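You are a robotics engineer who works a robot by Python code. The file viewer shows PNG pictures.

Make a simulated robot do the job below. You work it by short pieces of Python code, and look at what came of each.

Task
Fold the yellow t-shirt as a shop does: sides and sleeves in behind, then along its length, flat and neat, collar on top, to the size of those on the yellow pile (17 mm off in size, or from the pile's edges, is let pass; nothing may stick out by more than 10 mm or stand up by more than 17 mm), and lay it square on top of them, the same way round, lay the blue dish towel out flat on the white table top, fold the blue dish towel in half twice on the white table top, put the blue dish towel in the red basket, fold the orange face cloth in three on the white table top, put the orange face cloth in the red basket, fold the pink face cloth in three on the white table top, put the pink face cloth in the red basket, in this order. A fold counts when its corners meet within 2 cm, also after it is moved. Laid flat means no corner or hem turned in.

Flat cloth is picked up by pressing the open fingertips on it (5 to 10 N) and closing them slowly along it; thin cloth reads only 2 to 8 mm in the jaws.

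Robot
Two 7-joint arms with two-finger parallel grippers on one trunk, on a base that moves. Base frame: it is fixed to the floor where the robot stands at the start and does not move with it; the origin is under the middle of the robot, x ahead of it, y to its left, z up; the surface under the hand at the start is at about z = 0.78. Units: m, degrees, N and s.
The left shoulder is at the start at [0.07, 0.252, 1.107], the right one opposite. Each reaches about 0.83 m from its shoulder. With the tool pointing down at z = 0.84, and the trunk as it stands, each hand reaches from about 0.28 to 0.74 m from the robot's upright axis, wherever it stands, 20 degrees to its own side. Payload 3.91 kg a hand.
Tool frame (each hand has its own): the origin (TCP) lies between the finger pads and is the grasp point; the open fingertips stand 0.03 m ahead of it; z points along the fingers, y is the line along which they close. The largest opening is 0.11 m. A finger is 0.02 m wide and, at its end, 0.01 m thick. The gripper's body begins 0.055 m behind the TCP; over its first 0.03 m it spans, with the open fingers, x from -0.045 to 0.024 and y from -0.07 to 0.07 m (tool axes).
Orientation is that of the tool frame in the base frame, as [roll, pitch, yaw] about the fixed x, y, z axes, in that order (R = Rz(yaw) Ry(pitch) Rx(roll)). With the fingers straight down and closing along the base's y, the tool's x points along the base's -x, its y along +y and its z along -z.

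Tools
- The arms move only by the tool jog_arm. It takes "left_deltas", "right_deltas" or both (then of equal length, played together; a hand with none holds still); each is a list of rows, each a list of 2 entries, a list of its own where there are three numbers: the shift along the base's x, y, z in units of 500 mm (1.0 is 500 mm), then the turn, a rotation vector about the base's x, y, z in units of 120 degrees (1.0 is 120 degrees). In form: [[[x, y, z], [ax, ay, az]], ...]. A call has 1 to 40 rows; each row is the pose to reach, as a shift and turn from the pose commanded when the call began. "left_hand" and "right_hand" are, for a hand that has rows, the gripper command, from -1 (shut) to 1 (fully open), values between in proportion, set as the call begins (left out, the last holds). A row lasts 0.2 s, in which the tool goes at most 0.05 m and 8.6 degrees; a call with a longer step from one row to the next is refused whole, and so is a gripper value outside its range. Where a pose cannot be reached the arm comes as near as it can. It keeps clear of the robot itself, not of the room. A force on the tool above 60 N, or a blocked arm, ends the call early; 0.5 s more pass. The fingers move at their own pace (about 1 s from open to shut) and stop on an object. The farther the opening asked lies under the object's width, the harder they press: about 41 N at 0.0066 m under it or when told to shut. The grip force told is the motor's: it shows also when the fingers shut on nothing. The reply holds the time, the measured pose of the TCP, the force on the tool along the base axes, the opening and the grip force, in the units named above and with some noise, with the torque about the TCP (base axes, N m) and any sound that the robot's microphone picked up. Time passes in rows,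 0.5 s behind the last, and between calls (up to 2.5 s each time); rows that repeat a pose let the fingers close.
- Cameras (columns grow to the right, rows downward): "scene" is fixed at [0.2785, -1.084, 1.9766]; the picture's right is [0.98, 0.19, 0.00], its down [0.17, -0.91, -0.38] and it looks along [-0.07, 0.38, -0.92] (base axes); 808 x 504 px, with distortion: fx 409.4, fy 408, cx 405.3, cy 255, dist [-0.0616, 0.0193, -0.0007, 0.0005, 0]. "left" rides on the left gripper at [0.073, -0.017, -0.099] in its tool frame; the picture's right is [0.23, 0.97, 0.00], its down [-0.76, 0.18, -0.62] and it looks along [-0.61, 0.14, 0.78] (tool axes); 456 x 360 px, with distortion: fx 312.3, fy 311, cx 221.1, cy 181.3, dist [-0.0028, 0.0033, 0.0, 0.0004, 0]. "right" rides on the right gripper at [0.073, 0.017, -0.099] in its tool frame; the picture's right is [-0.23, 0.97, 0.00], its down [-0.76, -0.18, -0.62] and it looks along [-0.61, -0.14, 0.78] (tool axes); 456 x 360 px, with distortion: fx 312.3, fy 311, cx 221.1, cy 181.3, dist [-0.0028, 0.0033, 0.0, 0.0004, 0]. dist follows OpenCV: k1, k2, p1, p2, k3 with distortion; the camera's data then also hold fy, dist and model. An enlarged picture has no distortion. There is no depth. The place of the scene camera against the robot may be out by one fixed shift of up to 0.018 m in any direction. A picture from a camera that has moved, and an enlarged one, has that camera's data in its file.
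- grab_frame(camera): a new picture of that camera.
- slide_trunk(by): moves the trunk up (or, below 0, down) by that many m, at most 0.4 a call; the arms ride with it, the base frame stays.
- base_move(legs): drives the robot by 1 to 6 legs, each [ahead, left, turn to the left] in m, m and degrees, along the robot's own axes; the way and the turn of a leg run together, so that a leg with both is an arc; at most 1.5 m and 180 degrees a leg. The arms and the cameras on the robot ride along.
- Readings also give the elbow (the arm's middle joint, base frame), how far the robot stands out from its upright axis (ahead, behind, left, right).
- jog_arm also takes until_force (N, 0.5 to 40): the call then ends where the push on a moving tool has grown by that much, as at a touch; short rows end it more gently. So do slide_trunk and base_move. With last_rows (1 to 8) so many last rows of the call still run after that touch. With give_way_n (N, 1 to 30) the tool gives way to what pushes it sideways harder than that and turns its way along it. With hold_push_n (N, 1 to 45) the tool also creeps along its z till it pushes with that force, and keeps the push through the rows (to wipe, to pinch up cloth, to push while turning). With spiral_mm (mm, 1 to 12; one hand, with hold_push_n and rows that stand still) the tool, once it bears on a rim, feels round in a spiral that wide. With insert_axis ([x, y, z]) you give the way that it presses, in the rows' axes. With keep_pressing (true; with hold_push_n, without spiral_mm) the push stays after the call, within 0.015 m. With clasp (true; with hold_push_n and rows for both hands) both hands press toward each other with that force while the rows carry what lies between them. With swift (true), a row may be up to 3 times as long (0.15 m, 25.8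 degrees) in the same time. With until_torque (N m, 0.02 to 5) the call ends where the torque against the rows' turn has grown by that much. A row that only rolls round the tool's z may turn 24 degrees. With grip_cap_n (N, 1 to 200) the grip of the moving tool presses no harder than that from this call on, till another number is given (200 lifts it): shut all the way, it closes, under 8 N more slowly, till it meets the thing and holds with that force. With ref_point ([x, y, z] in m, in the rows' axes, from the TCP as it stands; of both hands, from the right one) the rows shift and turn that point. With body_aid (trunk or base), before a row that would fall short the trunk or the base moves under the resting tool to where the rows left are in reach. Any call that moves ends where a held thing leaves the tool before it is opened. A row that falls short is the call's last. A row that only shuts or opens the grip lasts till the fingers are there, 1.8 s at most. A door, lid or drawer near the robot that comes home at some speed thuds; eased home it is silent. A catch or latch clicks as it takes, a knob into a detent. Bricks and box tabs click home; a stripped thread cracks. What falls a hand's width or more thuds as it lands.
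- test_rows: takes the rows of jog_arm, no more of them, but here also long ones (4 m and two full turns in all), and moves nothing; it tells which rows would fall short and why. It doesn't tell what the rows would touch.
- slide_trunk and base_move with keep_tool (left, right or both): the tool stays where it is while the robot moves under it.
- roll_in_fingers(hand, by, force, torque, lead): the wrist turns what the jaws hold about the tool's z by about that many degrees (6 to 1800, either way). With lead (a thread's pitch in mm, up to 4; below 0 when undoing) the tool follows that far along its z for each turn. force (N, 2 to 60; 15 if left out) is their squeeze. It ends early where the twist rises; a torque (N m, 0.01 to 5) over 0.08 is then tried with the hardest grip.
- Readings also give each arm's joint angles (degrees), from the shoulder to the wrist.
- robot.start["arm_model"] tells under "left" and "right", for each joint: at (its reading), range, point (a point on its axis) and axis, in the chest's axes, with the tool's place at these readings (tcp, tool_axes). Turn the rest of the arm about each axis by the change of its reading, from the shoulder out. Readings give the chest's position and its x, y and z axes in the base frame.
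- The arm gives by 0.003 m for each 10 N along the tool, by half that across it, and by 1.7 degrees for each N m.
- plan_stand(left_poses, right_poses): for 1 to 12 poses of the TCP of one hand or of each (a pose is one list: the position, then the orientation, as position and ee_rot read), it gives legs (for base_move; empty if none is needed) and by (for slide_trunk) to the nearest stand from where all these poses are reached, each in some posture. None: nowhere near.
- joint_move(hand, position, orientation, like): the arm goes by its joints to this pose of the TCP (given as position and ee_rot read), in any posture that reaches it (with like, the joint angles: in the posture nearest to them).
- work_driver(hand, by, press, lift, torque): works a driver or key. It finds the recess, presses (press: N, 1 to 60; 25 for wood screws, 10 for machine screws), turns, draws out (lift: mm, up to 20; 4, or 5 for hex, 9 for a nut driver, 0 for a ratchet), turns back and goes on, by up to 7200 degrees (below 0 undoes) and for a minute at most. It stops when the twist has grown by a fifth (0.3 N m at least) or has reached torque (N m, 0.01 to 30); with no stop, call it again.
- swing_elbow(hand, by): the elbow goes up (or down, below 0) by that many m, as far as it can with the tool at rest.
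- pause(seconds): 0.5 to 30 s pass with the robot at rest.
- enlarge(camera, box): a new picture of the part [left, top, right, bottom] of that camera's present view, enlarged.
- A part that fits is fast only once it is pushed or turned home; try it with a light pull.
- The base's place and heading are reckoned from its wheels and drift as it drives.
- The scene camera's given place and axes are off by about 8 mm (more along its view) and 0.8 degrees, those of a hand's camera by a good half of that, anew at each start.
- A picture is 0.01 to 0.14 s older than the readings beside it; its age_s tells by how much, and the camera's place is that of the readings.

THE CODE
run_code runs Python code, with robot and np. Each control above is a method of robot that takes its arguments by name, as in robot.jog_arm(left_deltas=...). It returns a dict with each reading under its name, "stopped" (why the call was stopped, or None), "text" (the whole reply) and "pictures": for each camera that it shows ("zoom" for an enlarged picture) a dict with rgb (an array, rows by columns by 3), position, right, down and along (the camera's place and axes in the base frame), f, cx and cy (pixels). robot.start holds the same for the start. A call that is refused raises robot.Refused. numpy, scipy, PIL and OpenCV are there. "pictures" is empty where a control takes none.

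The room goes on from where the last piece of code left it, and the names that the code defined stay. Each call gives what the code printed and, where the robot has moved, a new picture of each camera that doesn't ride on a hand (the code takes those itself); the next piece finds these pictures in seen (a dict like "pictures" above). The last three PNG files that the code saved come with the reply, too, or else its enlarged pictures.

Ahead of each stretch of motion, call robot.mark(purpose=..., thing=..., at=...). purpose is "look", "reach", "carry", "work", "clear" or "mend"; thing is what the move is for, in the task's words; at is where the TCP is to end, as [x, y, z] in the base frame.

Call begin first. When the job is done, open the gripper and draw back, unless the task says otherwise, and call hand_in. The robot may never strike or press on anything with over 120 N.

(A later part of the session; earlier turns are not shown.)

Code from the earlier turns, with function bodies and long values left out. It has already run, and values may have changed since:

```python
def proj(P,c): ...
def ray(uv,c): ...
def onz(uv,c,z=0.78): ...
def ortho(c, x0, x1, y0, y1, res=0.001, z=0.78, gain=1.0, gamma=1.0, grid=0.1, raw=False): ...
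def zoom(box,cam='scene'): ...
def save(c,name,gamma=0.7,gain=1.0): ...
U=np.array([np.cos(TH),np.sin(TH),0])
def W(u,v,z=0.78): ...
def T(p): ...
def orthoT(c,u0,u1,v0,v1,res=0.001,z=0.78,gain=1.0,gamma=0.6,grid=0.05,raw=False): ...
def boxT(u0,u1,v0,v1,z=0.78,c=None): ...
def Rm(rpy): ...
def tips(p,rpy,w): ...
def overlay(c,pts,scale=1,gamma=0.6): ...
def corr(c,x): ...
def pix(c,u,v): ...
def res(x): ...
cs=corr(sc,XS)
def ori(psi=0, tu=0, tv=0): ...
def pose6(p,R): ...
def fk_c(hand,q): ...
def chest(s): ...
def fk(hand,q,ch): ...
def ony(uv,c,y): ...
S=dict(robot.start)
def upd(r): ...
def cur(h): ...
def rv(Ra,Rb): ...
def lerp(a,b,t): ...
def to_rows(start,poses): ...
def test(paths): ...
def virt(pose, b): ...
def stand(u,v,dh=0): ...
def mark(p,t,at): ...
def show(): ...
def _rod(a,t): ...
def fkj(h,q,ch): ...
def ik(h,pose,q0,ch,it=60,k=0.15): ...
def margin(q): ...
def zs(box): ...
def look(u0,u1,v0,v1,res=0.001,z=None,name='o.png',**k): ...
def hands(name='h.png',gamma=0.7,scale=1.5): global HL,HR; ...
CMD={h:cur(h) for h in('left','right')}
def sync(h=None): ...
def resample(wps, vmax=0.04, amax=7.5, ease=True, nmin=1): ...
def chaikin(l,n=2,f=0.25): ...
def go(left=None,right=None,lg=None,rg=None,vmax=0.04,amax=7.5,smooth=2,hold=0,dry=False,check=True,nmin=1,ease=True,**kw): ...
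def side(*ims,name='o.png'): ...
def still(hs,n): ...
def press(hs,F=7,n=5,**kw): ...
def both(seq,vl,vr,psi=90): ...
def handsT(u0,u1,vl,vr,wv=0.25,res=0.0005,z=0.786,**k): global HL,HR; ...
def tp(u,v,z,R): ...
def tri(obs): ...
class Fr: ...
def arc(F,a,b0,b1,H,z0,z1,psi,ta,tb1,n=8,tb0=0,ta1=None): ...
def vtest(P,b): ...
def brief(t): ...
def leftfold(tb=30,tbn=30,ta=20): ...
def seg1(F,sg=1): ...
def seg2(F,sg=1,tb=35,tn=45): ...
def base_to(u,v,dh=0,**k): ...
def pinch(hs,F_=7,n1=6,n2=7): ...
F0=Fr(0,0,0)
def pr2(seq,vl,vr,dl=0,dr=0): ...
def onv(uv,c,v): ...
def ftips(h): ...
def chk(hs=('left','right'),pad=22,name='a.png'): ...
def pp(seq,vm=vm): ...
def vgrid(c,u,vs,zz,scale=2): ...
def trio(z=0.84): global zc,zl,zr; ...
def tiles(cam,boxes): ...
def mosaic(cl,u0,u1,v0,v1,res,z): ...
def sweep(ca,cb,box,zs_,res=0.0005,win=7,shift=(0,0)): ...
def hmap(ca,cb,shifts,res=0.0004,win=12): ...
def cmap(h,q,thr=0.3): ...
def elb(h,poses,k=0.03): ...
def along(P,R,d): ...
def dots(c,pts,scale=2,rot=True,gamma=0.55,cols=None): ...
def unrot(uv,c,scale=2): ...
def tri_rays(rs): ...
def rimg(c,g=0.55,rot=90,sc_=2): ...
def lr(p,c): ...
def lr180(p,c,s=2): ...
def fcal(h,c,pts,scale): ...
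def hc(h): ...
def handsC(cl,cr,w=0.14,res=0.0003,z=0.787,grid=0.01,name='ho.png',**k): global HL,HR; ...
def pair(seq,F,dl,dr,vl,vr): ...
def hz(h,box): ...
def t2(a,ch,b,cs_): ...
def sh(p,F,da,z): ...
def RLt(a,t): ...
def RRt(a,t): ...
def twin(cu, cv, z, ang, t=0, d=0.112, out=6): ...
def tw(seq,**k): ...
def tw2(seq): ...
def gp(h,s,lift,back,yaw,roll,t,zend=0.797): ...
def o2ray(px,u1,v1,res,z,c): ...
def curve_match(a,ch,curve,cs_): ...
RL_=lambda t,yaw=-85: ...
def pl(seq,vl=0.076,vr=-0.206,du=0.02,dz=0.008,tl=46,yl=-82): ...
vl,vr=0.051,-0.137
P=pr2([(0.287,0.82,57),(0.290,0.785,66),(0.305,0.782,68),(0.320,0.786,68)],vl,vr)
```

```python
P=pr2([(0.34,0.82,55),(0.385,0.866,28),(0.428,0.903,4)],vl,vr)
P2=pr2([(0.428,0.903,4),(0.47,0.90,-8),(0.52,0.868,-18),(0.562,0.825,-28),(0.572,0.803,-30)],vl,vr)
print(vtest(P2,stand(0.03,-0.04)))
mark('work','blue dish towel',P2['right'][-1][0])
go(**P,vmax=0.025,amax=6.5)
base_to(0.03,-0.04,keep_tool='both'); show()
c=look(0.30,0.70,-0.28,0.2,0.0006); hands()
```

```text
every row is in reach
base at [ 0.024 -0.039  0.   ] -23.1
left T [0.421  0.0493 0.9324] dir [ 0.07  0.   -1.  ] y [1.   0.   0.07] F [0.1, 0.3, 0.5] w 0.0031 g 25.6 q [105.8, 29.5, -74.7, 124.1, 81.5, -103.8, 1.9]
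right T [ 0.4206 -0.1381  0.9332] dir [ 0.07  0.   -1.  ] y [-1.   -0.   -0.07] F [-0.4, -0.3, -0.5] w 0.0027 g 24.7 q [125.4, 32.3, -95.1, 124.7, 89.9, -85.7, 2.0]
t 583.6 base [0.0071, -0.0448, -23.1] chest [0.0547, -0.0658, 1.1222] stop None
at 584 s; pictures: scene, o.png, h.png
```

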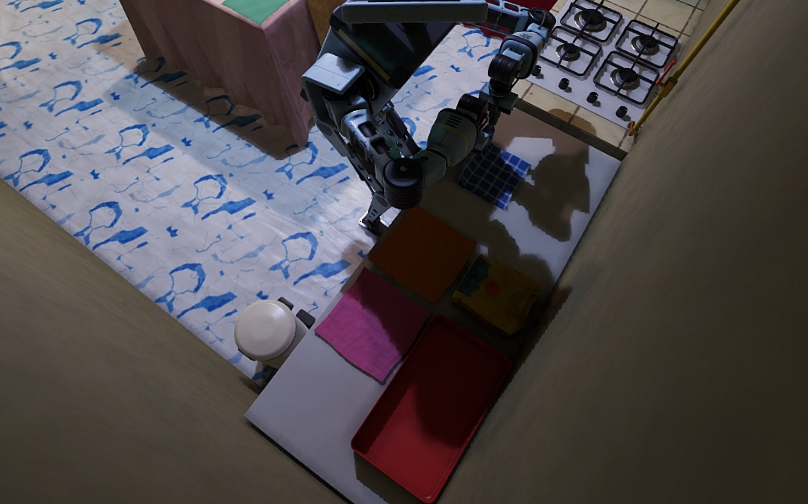

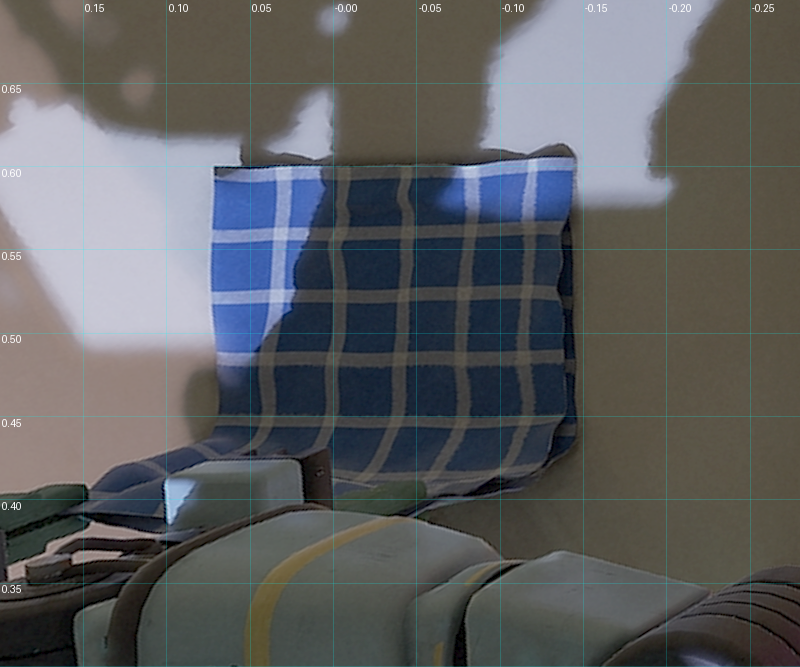

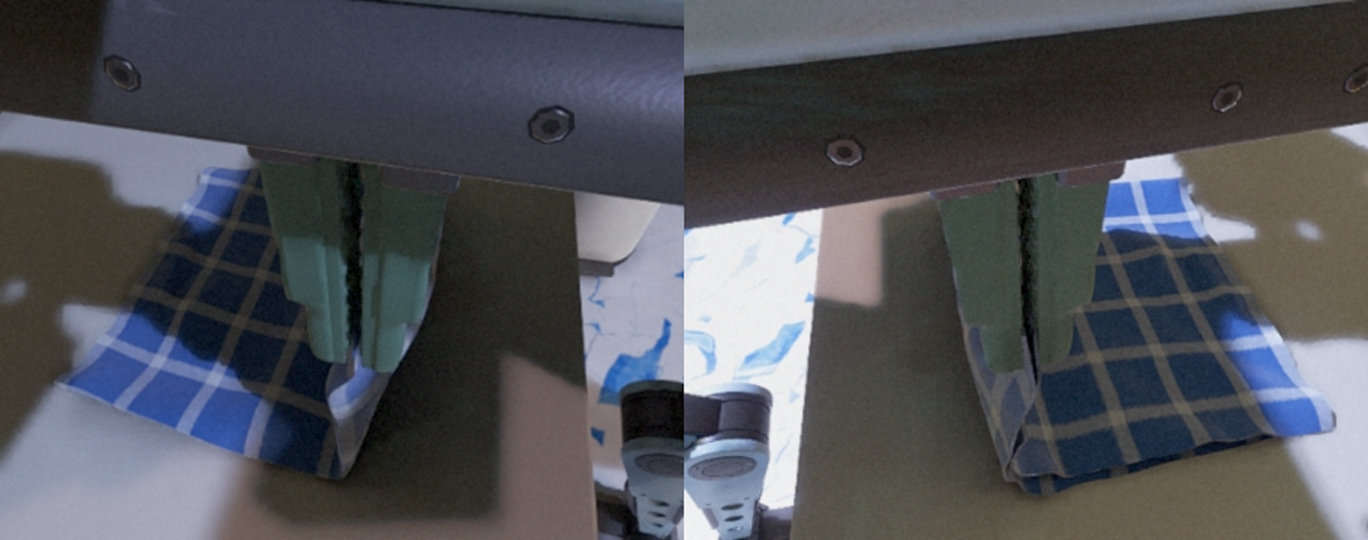

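```python
P=pr2([(0.47,0.895,-8),(0.52,0.862,-20),(0.556,0.825,-30)],0.050,-0.138,dr=0.004)
go(**P,vmax=0.02,amax=5.5); show()
c=look(0.30,0.70,-0.28,0.2,0.0006); hands(); handsC((0.56,0.04),(0.56,-0.13),w=0.16)
```

```text
left T [0.5715 0.05   0.8512] dir [-0.5   0.   -0.87] y [ 0.87  0.   -0.5 ] F [-0.2, -0.2, 0.6] w 0.0031 g 25.8 q [106.5, 9.3, -83.7, 51.9, 98.5, -107.8, -44.8]
right T [ 0.5752 -0.1377  0.8505] dir [-0.5  -0.   -0.87] y [-0.87 -0.    0.5 ] F [-0.4, 0.1, -0.3] w 0.0027 g 24.6 q [111.6, 8.9, -95.4, 50.1, 108.4, -103.1, -48.2]
t 586.1 base [0.0072, -0.0449, -23.1] chest [0.0553, -0.066, 1.1217] stop None
at 586 s; pictures: scene, o.png, h.png, ho.png
```

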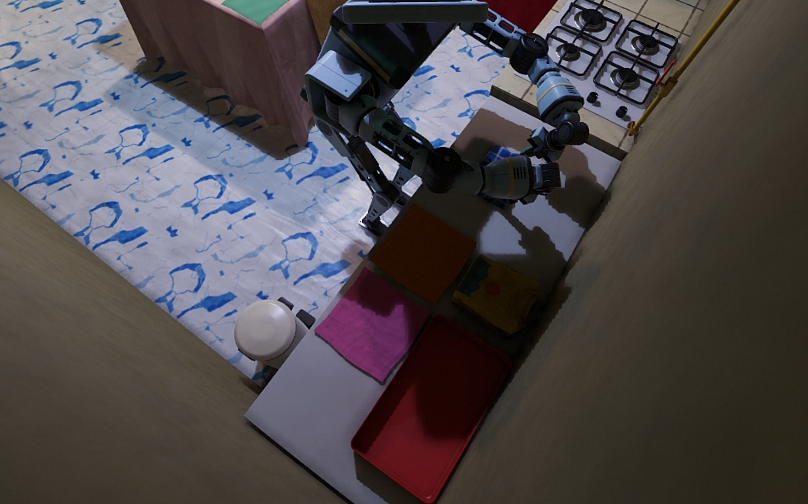

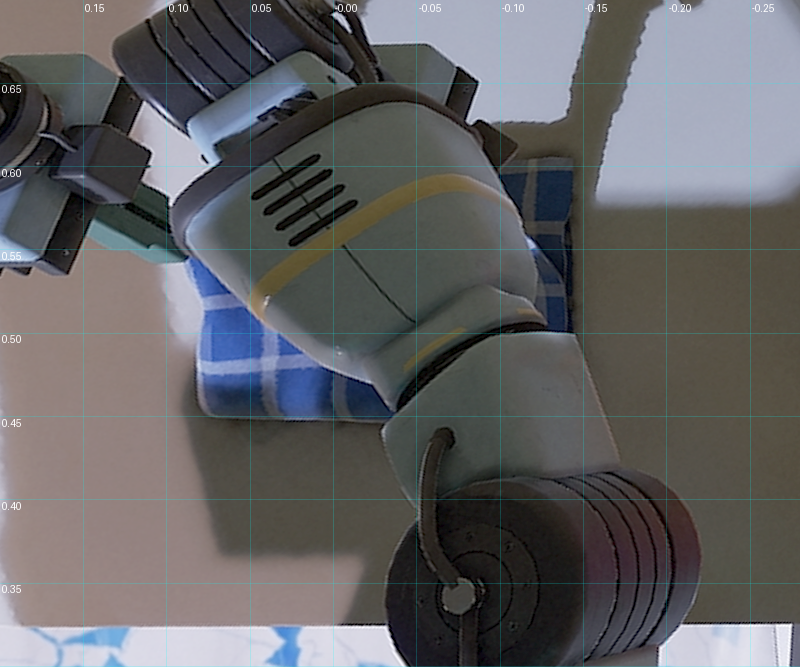

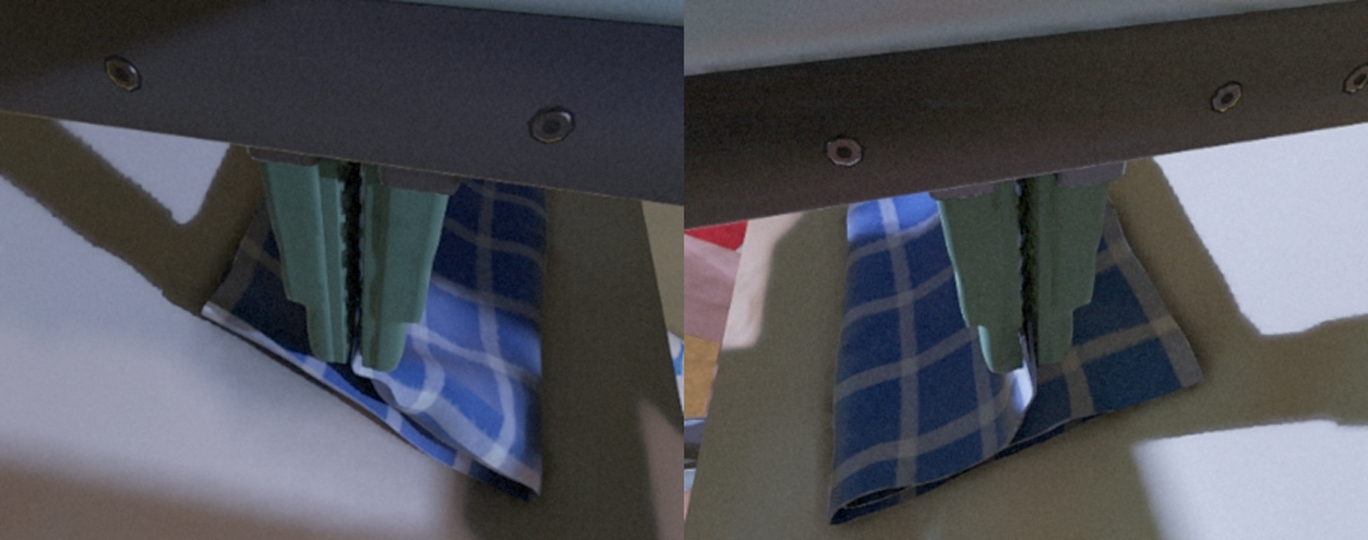

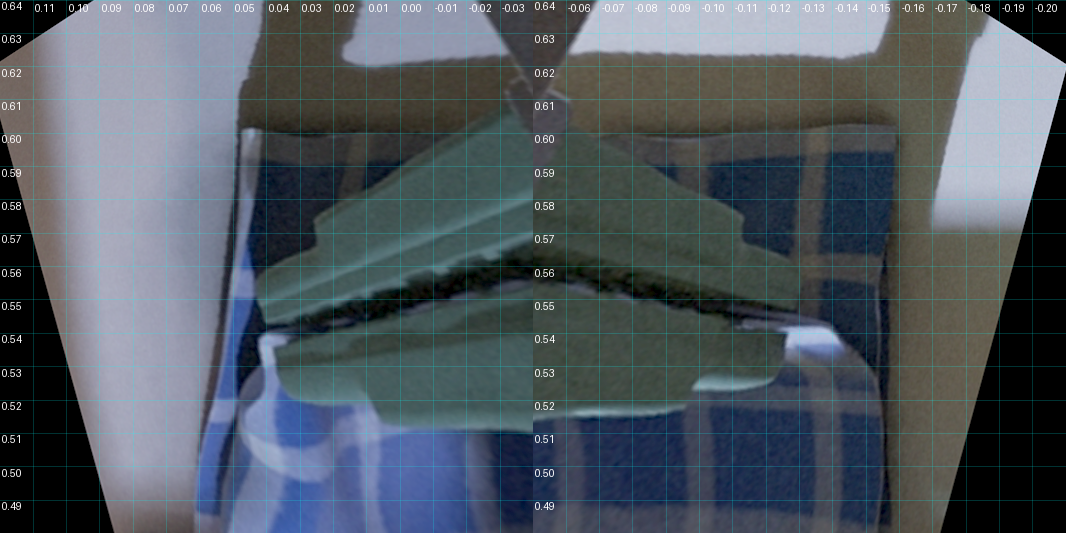

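```python
Lf=F0.tip(0.571,0.047,0.811,-90,-32); Rf=F0.tip(0.574,-0.142,0.803,90,-32)
go(left=[Lf],right=[Rf],vmax=0.012,hold=1)
mark('clear','blue dish towel',along(Rf[0],Rf[1],-0.03)[0])
go(left=[Lf],right=[Rf],lg=0.026,rg=0.024,nmin=2,check=False)
go(left=[(Lf[0]-0.026*Lf[1][:,2]+0.008*U,Lf[1]),F0.tip(0.59,0.06,0.89,-90,-12)],right=[(Rf[0]-0.026*Rf[1][:,2]+0.008*U,Rf[1]),F0.tip(0.59,-0.142,0.88,90,-12)],vmax=0.02); show()
hands(); handsC((0.55,0.02),(0.55,-0.12),w=0.18)
```

```text
left T [0.5968 0.06   0.9195] dir [-0.21 -0.   -0.98] y [ 0.98  0.   -0.21] F [0.2, 0.2, 0.5] w 0.0261 g 0.0 q [113.8, 17.2, -82.8, 68.8, 93.2, -100.9, -37.4]
right T [ 0.5962 -0.142   0.9097] dir [-0.21  0.   -0.98] y [-0.98 -0.    0.21] F [-0.4, -0.5, 0.0] w 0.0238 g 0.0 q [120.1, 16.8, -96.0, 68.1, 102.8, -92.9, -39.4]
t 589.7 base [0.0072, -0.0449, -23.1] chest [0.055, -0.066, 1.1235] stop None
at 590 s; pictures: scene, h.png, ho.png
```

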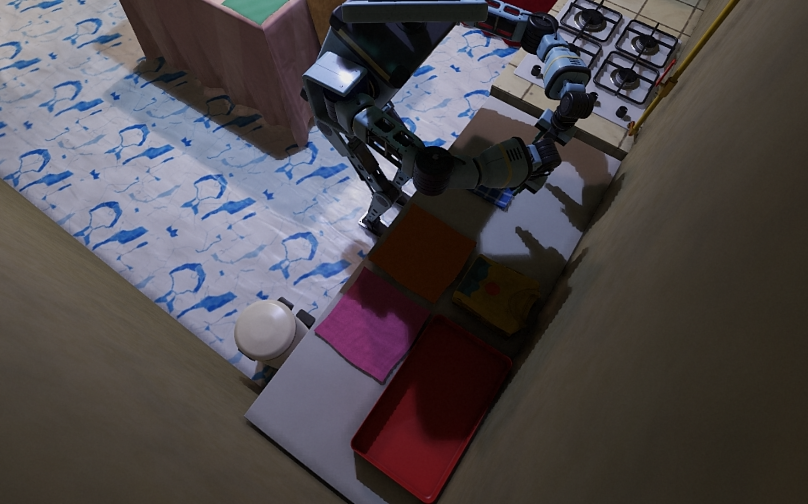

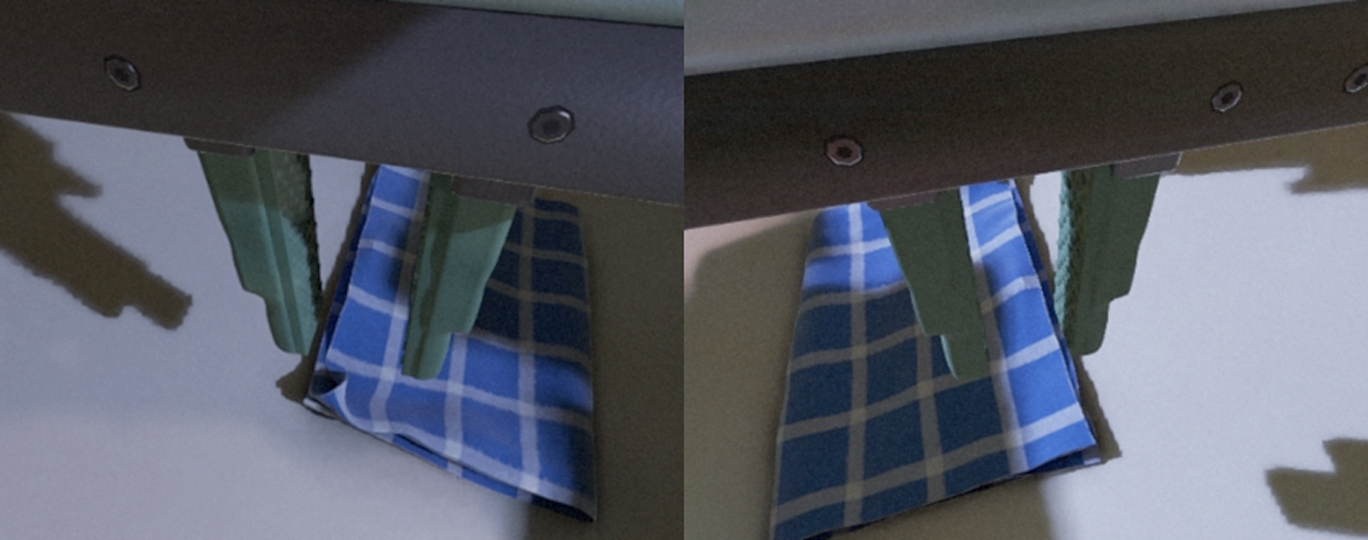

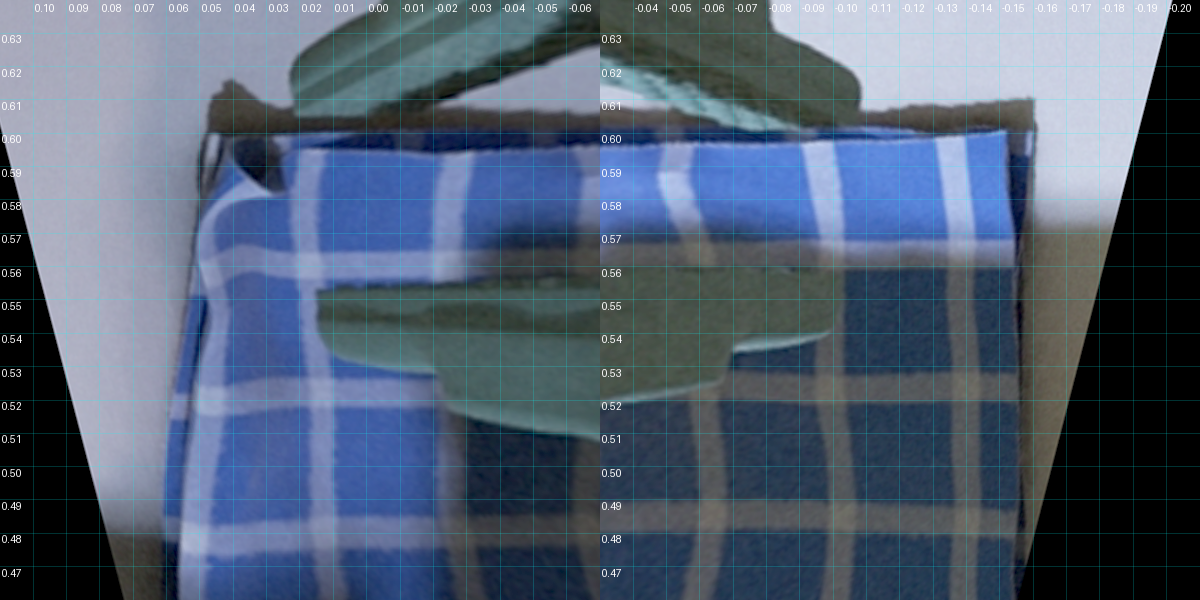

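```python
a=hz('left',[200,55,280,135]); b=hz('right',[140,20,230,100])
side(rimg(a,0.55,180,2),rimg(b,0.55,180,2))
c=zs(boxT(0.54,0.64,-0.2,-0.1,0.787,cs)); rimg(c,0.45,0,1).save('s.png')
```

```text
at 590 s; pictures: o.png, s.png
```

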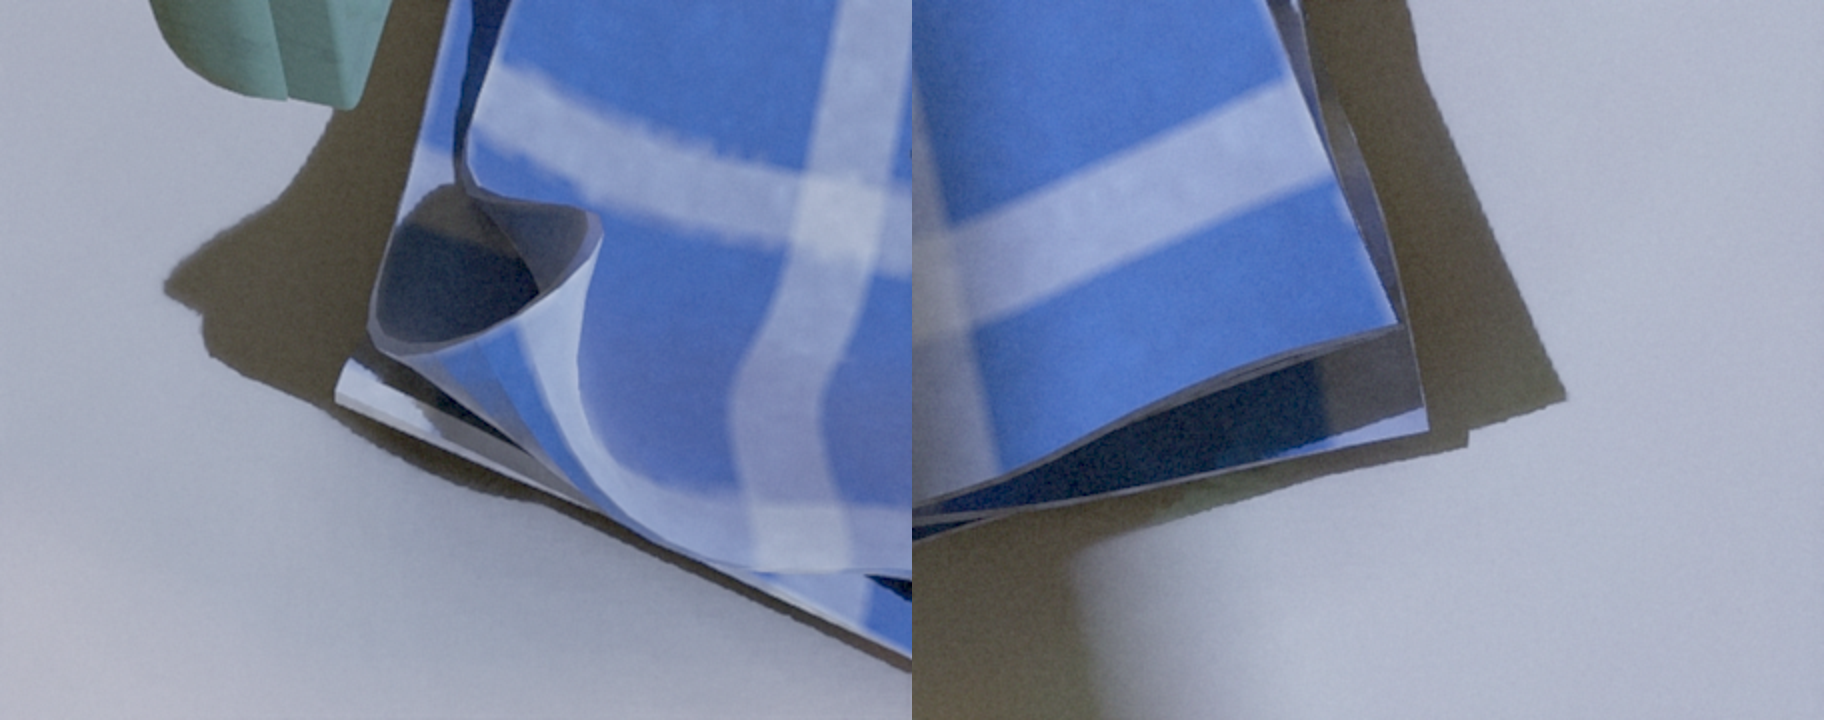

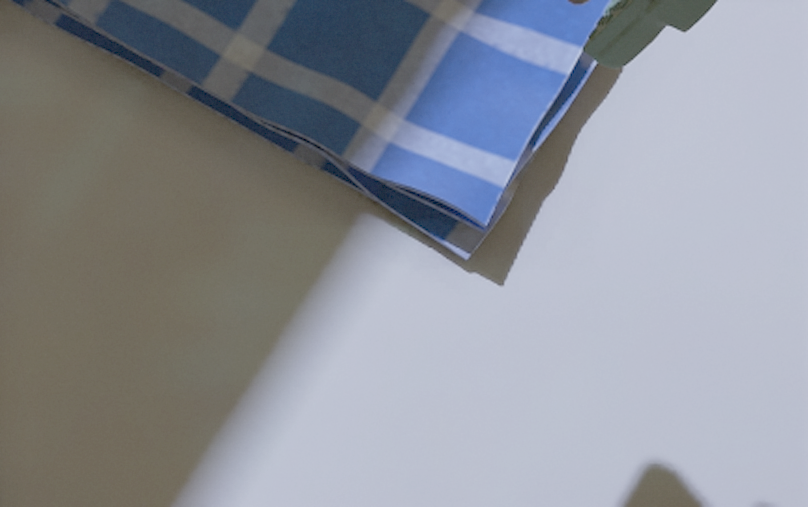

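```python
upd(robot.pause(seconds=2))
cu,cv=0.5245,-0.050
Rp=[F0.tip(0.56,-0.10,0.88,120,-5),F0.tip(cu,cv,0.85,165,0),F0.tip(cu,cv,0.815,180,0),F0.tip(cu,cv,0.7895,180,0)]
Lp=[F0.tip(0.56,0.12,0.92,-90,5),F0.tip(0.52,0.17,0.93,-90,20),F0.tip(0.50,0.19,0.93,-90,28),F0.tip(0.49,0.19,0.93,-90,30)]
go(left=Lp,right=Rp,dry=True)
def turnpath(z0): return [F0.tip(cu+(0.376-cu)*max(0,(s-0.35)/0.65)**1.6,cv+0.008*s,z0,180-184*s,0) for s in np.linspace(0,1,13)[1:]]
elb('right',Rp+turnpath(0.786)[1::2])
```

```text
14 rows: every row is in reach
right [120.  17. -94.  82.  96. -88. -56.] 0.0 elbow [ 0.419 -0.363  1.118] wrist [ 0.579 -0.1    1.099]
right [117.  13. -95.  90.  88. -84. -89.] 0.0 elbow [ 0.423 -0.34   1.101] wrist [ 0.525 -0.05   1.07 ]
right [ 113.   13.  -96.   88.   85.  -82. -104.] 0.0 elbow [ 0.422 -0.338  1.079] wrist [ 0.525 -0.05   1.035]
right [ 110.   12.  -97.   87.   82.  -81. -105.] 0.0 elbow [ 0.42  -0.336  1.061] wrist [ 0.525 -0.05   1.009]
right [109.  12. -95.  87.  80. -82. -74.] 0.0 elbow [ 0.418 -0.335  1.053] wrist [ 0.525 -0.049  1.006]
right [108.  12. -94.  86.  79. -83. -44.] 0.0 elbow [ 0.417 -0.334  1.048] wrist [ 0.525 -0.047  1.006]
right [107.  13. -93.  90.  78. -84. -10.] 0.0 elbow [ 0.416 -0.337  1.044] wrist [ 0.51  -0.046  1.006]
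right [106.  14. -94.  97.  77. -85.  26.] 0.0 elbow [ 0.414 -0.345  1.041] wrist [ 0.478 -0.045  1.006]
right [106.  15. -95. 106.  76. -86.  65.] 0.0 elbow [ 0.413 -0.35   1.037] wrist [ 0.432 -0.043  1.006]
right [105.  15. -96. 116.  73. -87. 106.] 0.0 elbow [ 0.411 -0.348  1.031] wrist [ 0.376 -0.042  1.006]
at 592 s; pictures: scene
```

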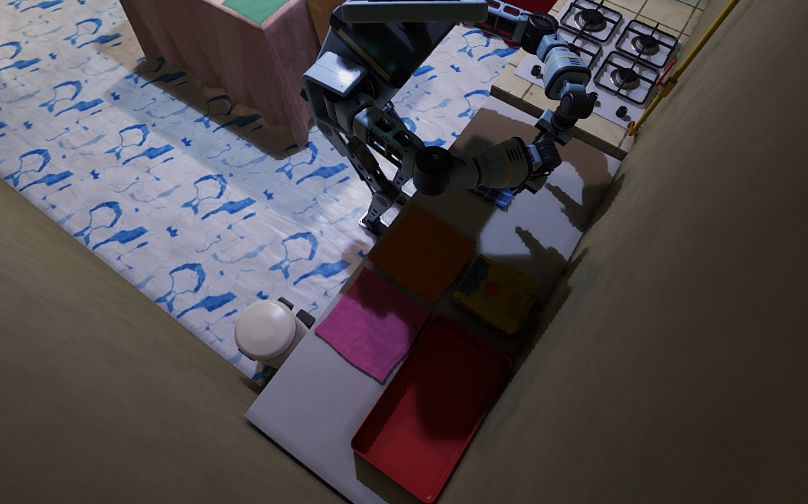

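```python
mark('reach','blue dish towel',Rp[-1][0])
go(left=Lp,right=Rp,lg=0.075,rg=0.10,vmax=0.03)
press(['right'],3.5,3); z0=(CMD['right'][0]+0.03*CMD['right'][1][:,2])[2]; print(z0,S['right_contact_force'])
path=turnpath(z0)
mark('carry','blue dish towel',path[-1][0])
go(right=path,vmax=0.016,amax=6.5,smooth=0,hold_push_n=3.5); show()
c=look(0.25,0.60,-0.25,0.2,0.0006); hands()
```

```text
0.7863001827702664 [-1.0, -0.4, 2.1]
Traceback (most recent call last):
  File "code235", line 6, in <module>
    go(right=path,vmax=0.016,amax=6.5,smooth=0,hold_push_n=3.5); show()
    ~~^^^^^^^^^^^^^^^^^^^^^^^^^^^^^^^^^^^^^^^^^^^^^^^^^^^^^^^^^
  File "code13", line 37, in go
    if 'short' in t and 'would fall short' in t: raise Exception(t)
                                                 ^^^^^^^^^^^^^^^^^^
Exception: right hand would fall short: row 29, 30 (row 29: joint 7 at its end (1 is at the shoulder); short by 0.003 m and 82.0 degrees; another posture of the arm reaches the last pose; with body_aid the robot looks for a place from which the rows are in reach)
at 596 s; pictures: scene
```

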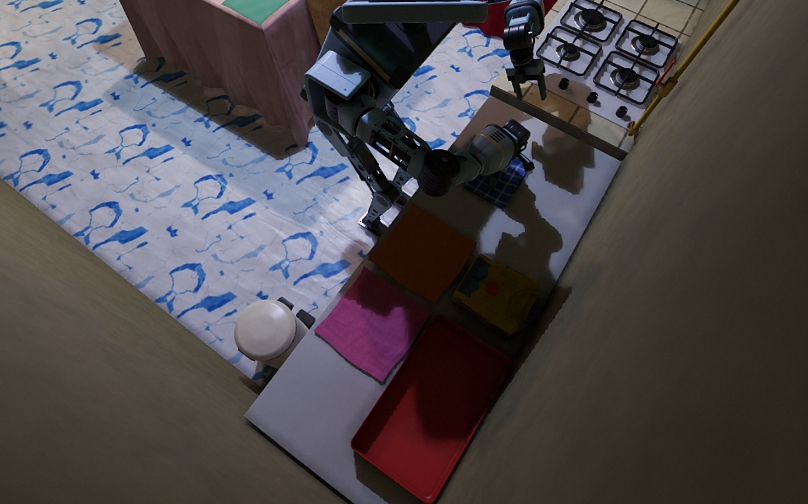

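```python
path=[F0.tip(cu+(0.385-cu)*max(0,(s-0.35)/0.65)**1.6,cv+0.008*s,z0,180-176*s,0) for s in np.linspace(0,1,13)[1:]]
go(right=path,vmax=0.016,amax=6.5,smooth=0,hold_push_n=3.5); show()
c=look(0.25,0.60,-0.25,0.2,0.0006); hands()
```

```text
left T [0.4754 0.1901 0.9562] dir [ 0.5  -0.   -0.87] y [0.87 0.   0.5 ] F [0.2, 0.3, 0.5] w 0.0753 g 0.0 q [113.7, 59.8, -82.4, 137.9, 61.4, -87.6, -11.9]
right T [ 0.3851 -0.0423  0.8148] dir [ 0.01 -0.   -1.  ] y [-0.07  1.   -0.01] F [0.7, -1.2, 2.7] w 0.1002 g 0.0 q [97.3, 14.8, -88.9, 114.2, 68.7, -94.7, 94.1]
t 602.1 base [0.0072, -0.0449, -23.1] chest [0.055, -0.066, 1.1222] stop None
at 602 s; pictures: scene, o.png, h.png
```

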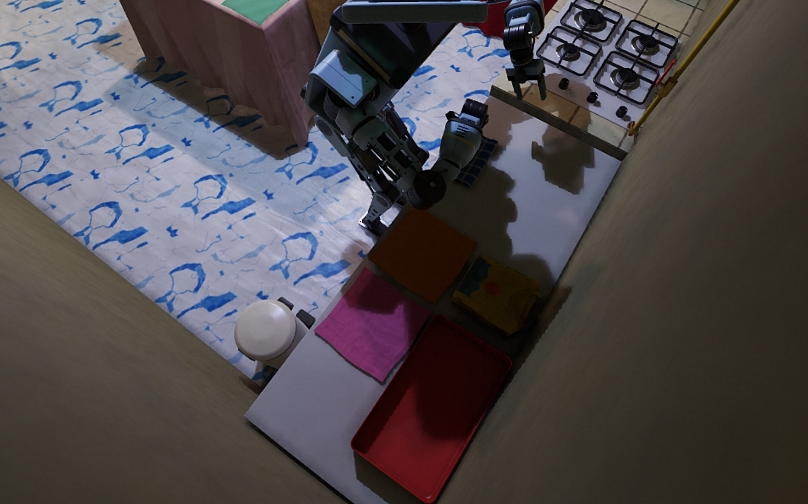

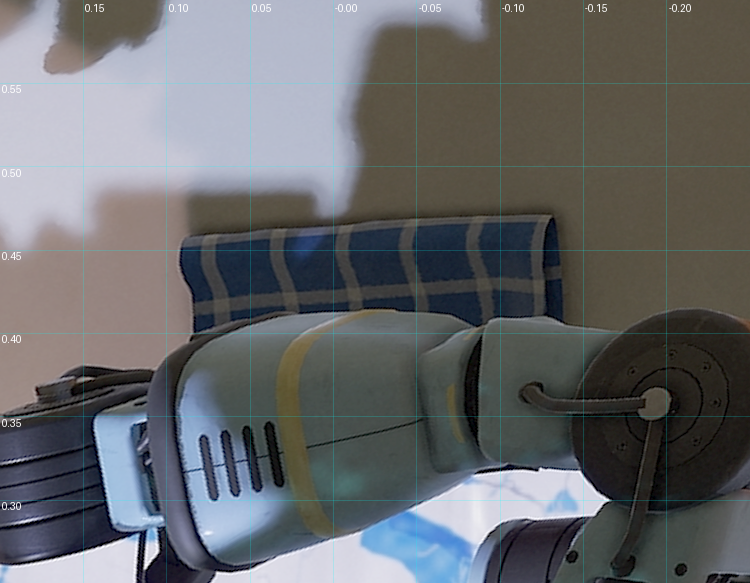

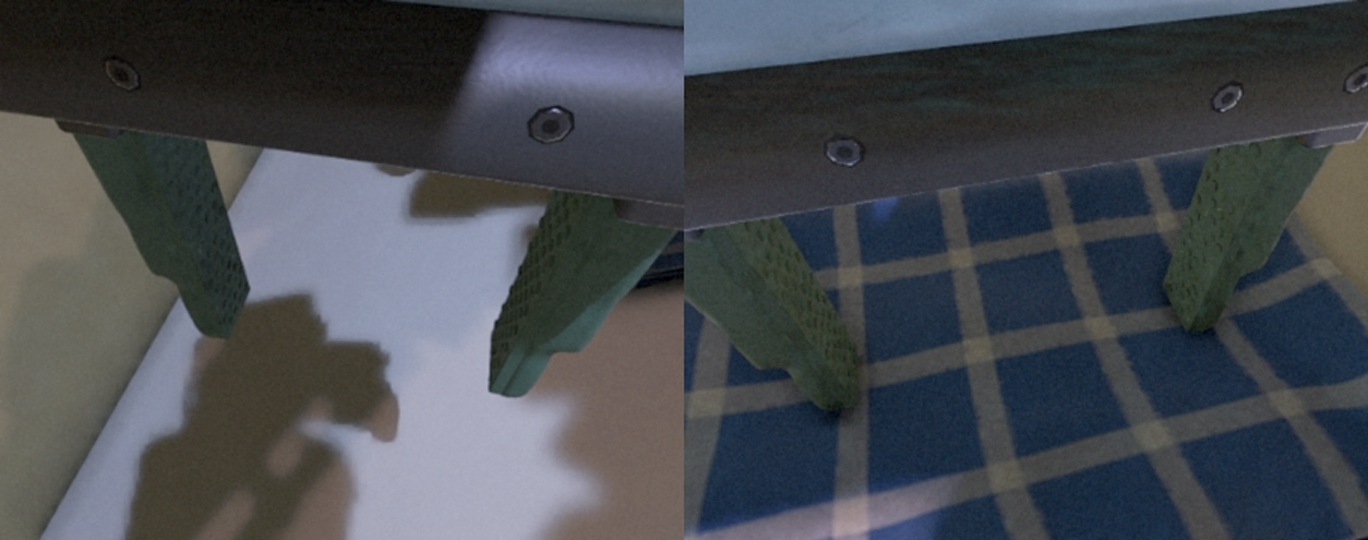

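```python
z0=(CMD['right'][0]+0.03*CMD['right'][1][:,2])[2]
go(right=[F0.tip(0.375,-0.043,z0,0,0)],amax=3,vmax=0.008,smooth=0,hold_push_n=3.5)
mark('reach','blue dish towel',F0.tip(0.32,-0.137,0.79,90,68)[0])
go(left=[tp(0.48,0.15,0.91,F0.R(-90,34)),tp(0.47,0.10,0.89,F0.R(-90,42)),tp(0.466,0.06,0.87,F0.R(-90,48))],right=[F0.tip(0.38,-0.043,0.835,0,0),F0.tip(0.43,-0.10,0.87,45,20),F0.tip(0.466,-0.135,0.87,90,48)],lg=0.075,rg=0.075,vmax=0.035)
base_to(-0.155,-0.04); show()
c=look(0.24,0.54,-0.22,0.16,0.0004); hands()
```

```text
base at [-0.155 -0.039  0.   ] -23.4
left T [0.266  0.0565 0.8903] dir [ 0.74 -0.   -0.67] y [ 0.67 -0.    0.74] F [0.1, 0.5, 0.4] w 0.0753 g 0.0 q [103.1, 31.0, -98.2, 140.1, 23.1, -105.0, 14.0]
right T [ 0.2637 -0.1388  0.8891] dir [ 0.74 -0.01 -0.67] y [-0.67  0.01 -0.74] F [-0.3, -0.7, -0.2] w 0.0749 g 0.0 q [121.8, 24.4, -115.5, 139.4, 31.1, -97.0, 31.2]
t 608.9 base [-0.1582, 0.0238, -23.4] chest [-0.1105, 0.0016, 1.1235] stop None
at 609 s; pictures: scene, o.png, h.png
```

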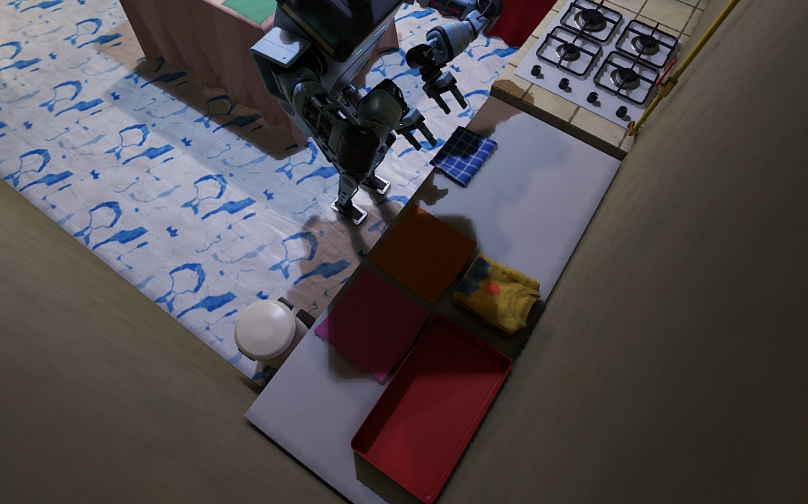

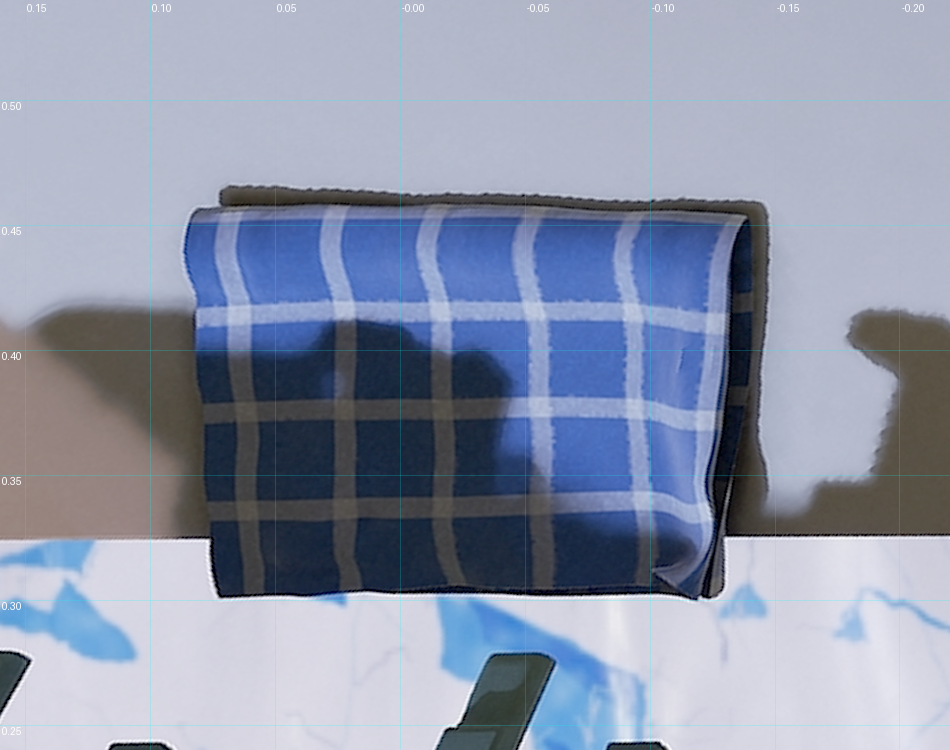

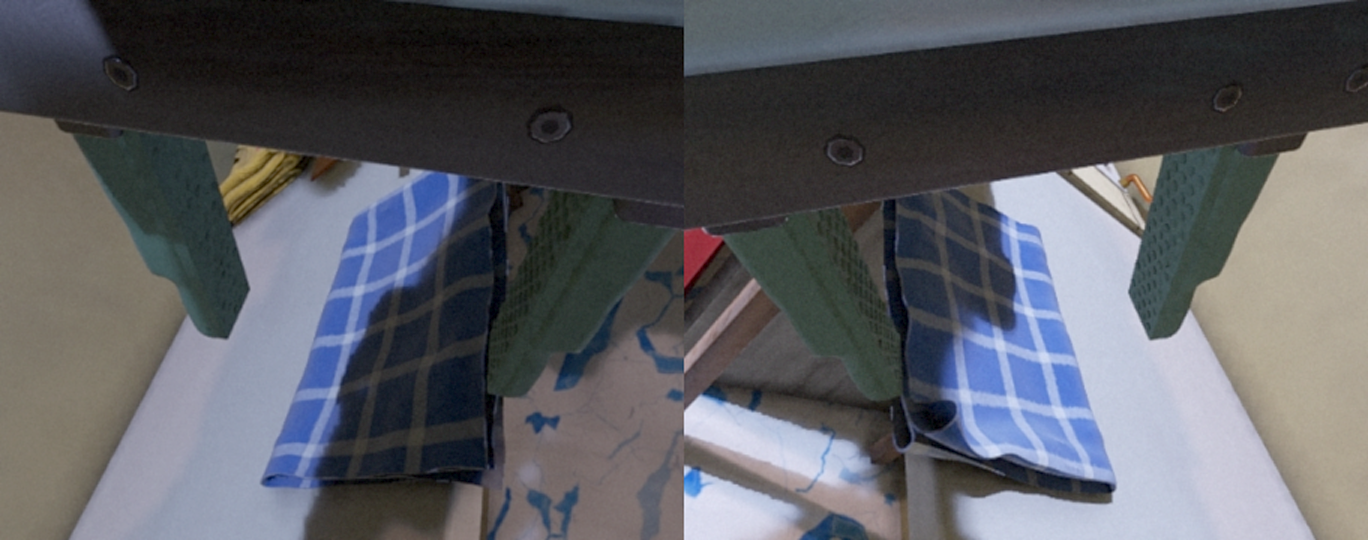

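```python
cB=zs(boxT(0.55,0.90,-1.06,-0.5,0.82,cs))
side(orthoT(cB,0.55,0.90,-1.06,-0.5,0.0007,0.787,gamma=0.45),orthoT(cB,0.55,0.90,-1.06,-0.5,0.0007,0.855,gamma=0.45))
print({k:v for k,v in S.items() if 'stand' in k or 'out' in k or 'ahead' in k})
vc=-0.735
seqB=[(0.76,1.03,25),(0.80,0.93,30),(0.73,0.87,25),(0.675,0.81,18)]
PB=pr2(seqB,vc+0.089,vc-0.089)
for b in[(0.10,-0.55,0),(0.10,-0.55,-10),(0.10,-0.55,-18),(0.10,-0.53,-22),(0.08,-0.53,-20)]:
    print(b,vtest(PB,stand(*b)))
```

```text
{'stands out': [0.47, 0.3, 0.46, 0.44], "left joints allow a turn about the tool's z of": [240.0, -240.0], "right joints allow a turn about the tool's z of": [240.0, -240.0]}
(0.1, -0.55, 0) left hand would fall short: row 1, 2 (row 1: the arm would meet the robot's body; short by 0.003 m and 0.0 degrees; another posture of the arm reaches the last pose; with body_aid the robot looks for a place from which the rows are in reach)
(0.1, -0.55, -10) every row is in reach
(0.1, -0.55, -18) every row is in reach
(0.1, -0.53, -22) every row is in reach
(0.08, -0.53, -20) every row is in reach
at 609 s; pictures: scene, o.png
```

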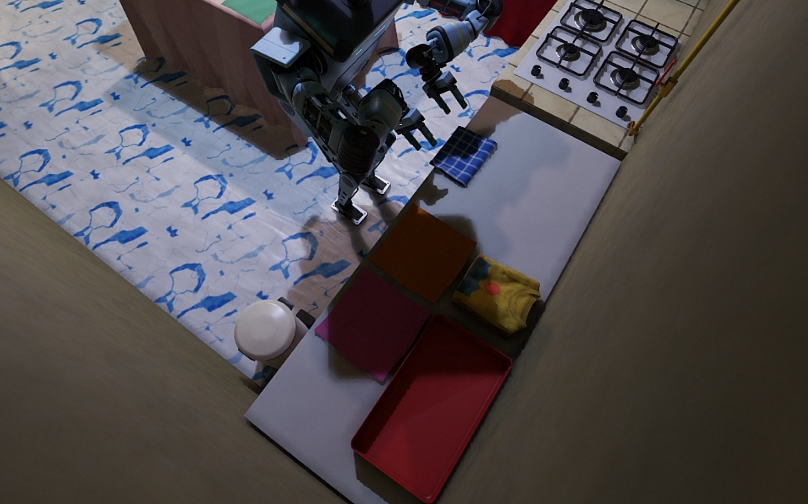

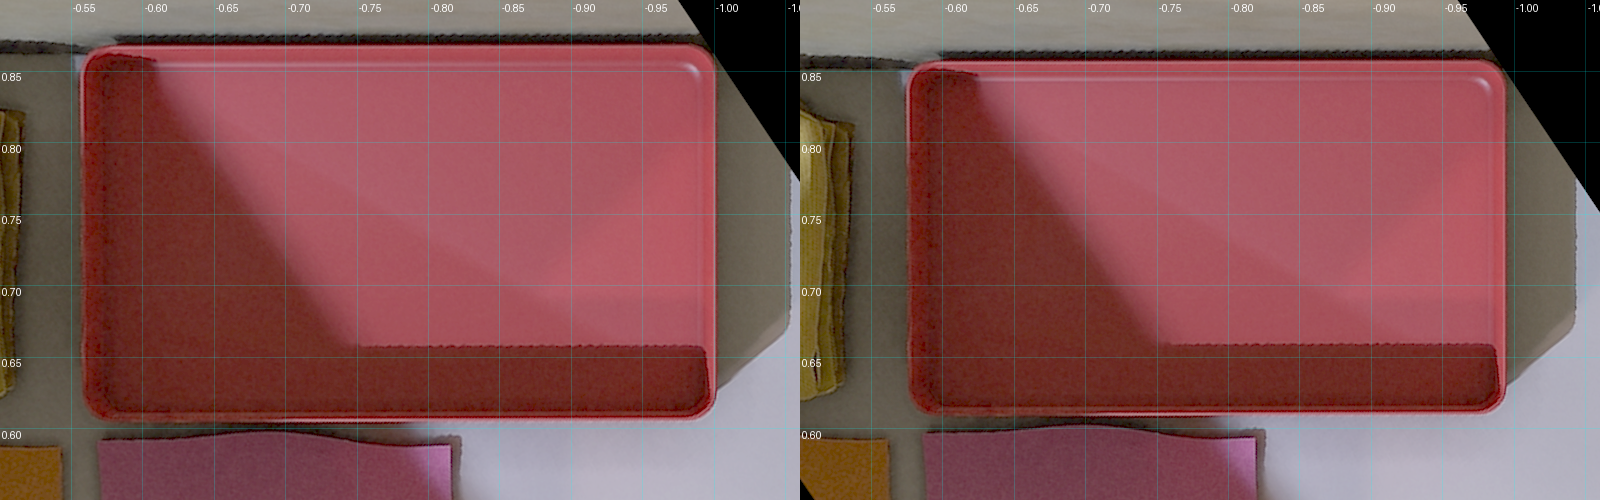

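```python
vl,vr=0.056,-0.120
for tt in(78,74,70):
    P=pr2([(0.288,0.825,57),(0.294,0.793,tt-4),(0.308,0.789,tt),(0.3225,0.791,tt)],vl,vr)
    t=go(**P,dry=True)
    if 'every' in t: break
mark('reach','blue dish towel',P['right'][-1][0])
go(**P,vmax=0.02,amax=5); show(); hands()
```

```text
6 rows: every row is in reach
left T [0.2937 0.0556 0.7969] dir [ 0.98  0.   -0.21] y [ 0.21 -0.    0.98] F [-0.2, 0.1, 0.5] w 0.0753 g 0.0 q [85.6, 28.2, -114.4, 120.4, -31.2, -101.9, 18.2]
right T [ 0.2934 -0.1197  0.797 ] dir [ 0.98  0.   -0.21] y [-0.21 -0.   -0.98] F [-0.5, -0.5, -1.0] w 0.0749 g 0.1 q [101.2, 14.9, -130.9, 118.2, -15.1, -109.3, 35.3]
t 611.1 base [-0.1587, 0.024, -23.4] chest [-0.1104, 0.0017, 1.1239] stop None
at 611 s; pictures: scene, h.png
```

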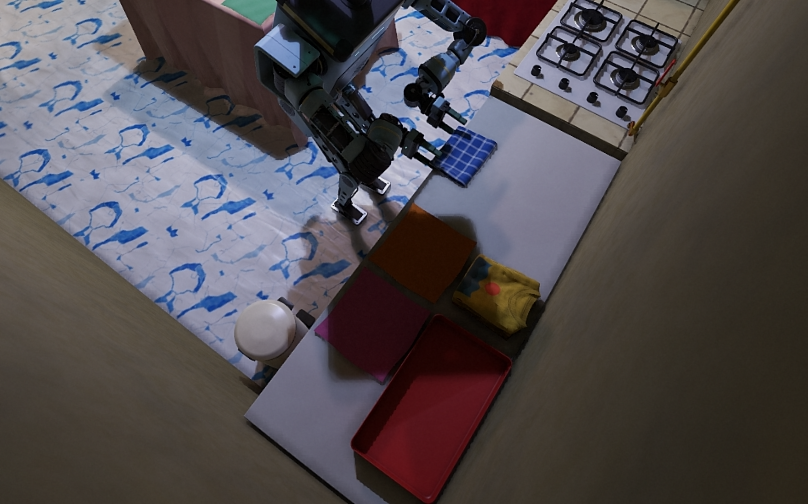

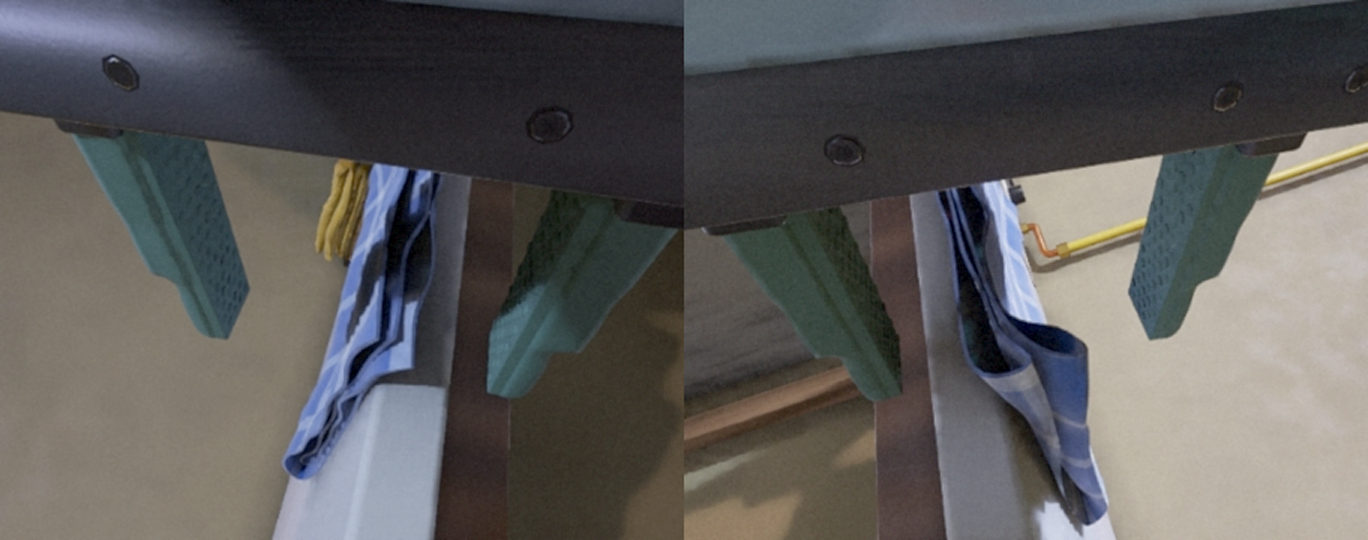

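```python
go(**pr2([(0.3225,0.7935,78)],vl,vr),lg=0,rg=0,grip_cap_n=25,nmin=2,ease=False,hold=1)
upd(robot.jog_arm(**still(['left','right'],2),left_hand=-1,right_hand=-1,grip_cap_n=25)); show(); hands()
c=look(0.26,0.48,-0.20,0.14,0.0003)
```

```text
left T [0.2934 0.0559 0.7997] dir [ 0.98 -0.   -0.21] y [ 0.21 -0.    0.98] F [0.1, 0.3, 0.3] w 0.0172 g 0.1 q [86.0, 28.3, -114.2, 121.1, -30.9, -102.2, 17.7]
right T [ 0.2934 -0.12    0.7998] dir [ 0.98  0.   -0.21] y [-0.21  0.   -0.98] F [-0.4, -0.3, -0.9] w 0.0168 g 0.2 q [99.2, 16.8, -128.1, 118.8, -17.4, -108.7, 32.0]
t 613.2 base [-0.1586, 0.024, -23.4] chest [-0.1103, 0.0016, 1.1231] stop None
at 614 s; pictures: scene, h.png, o.png
```

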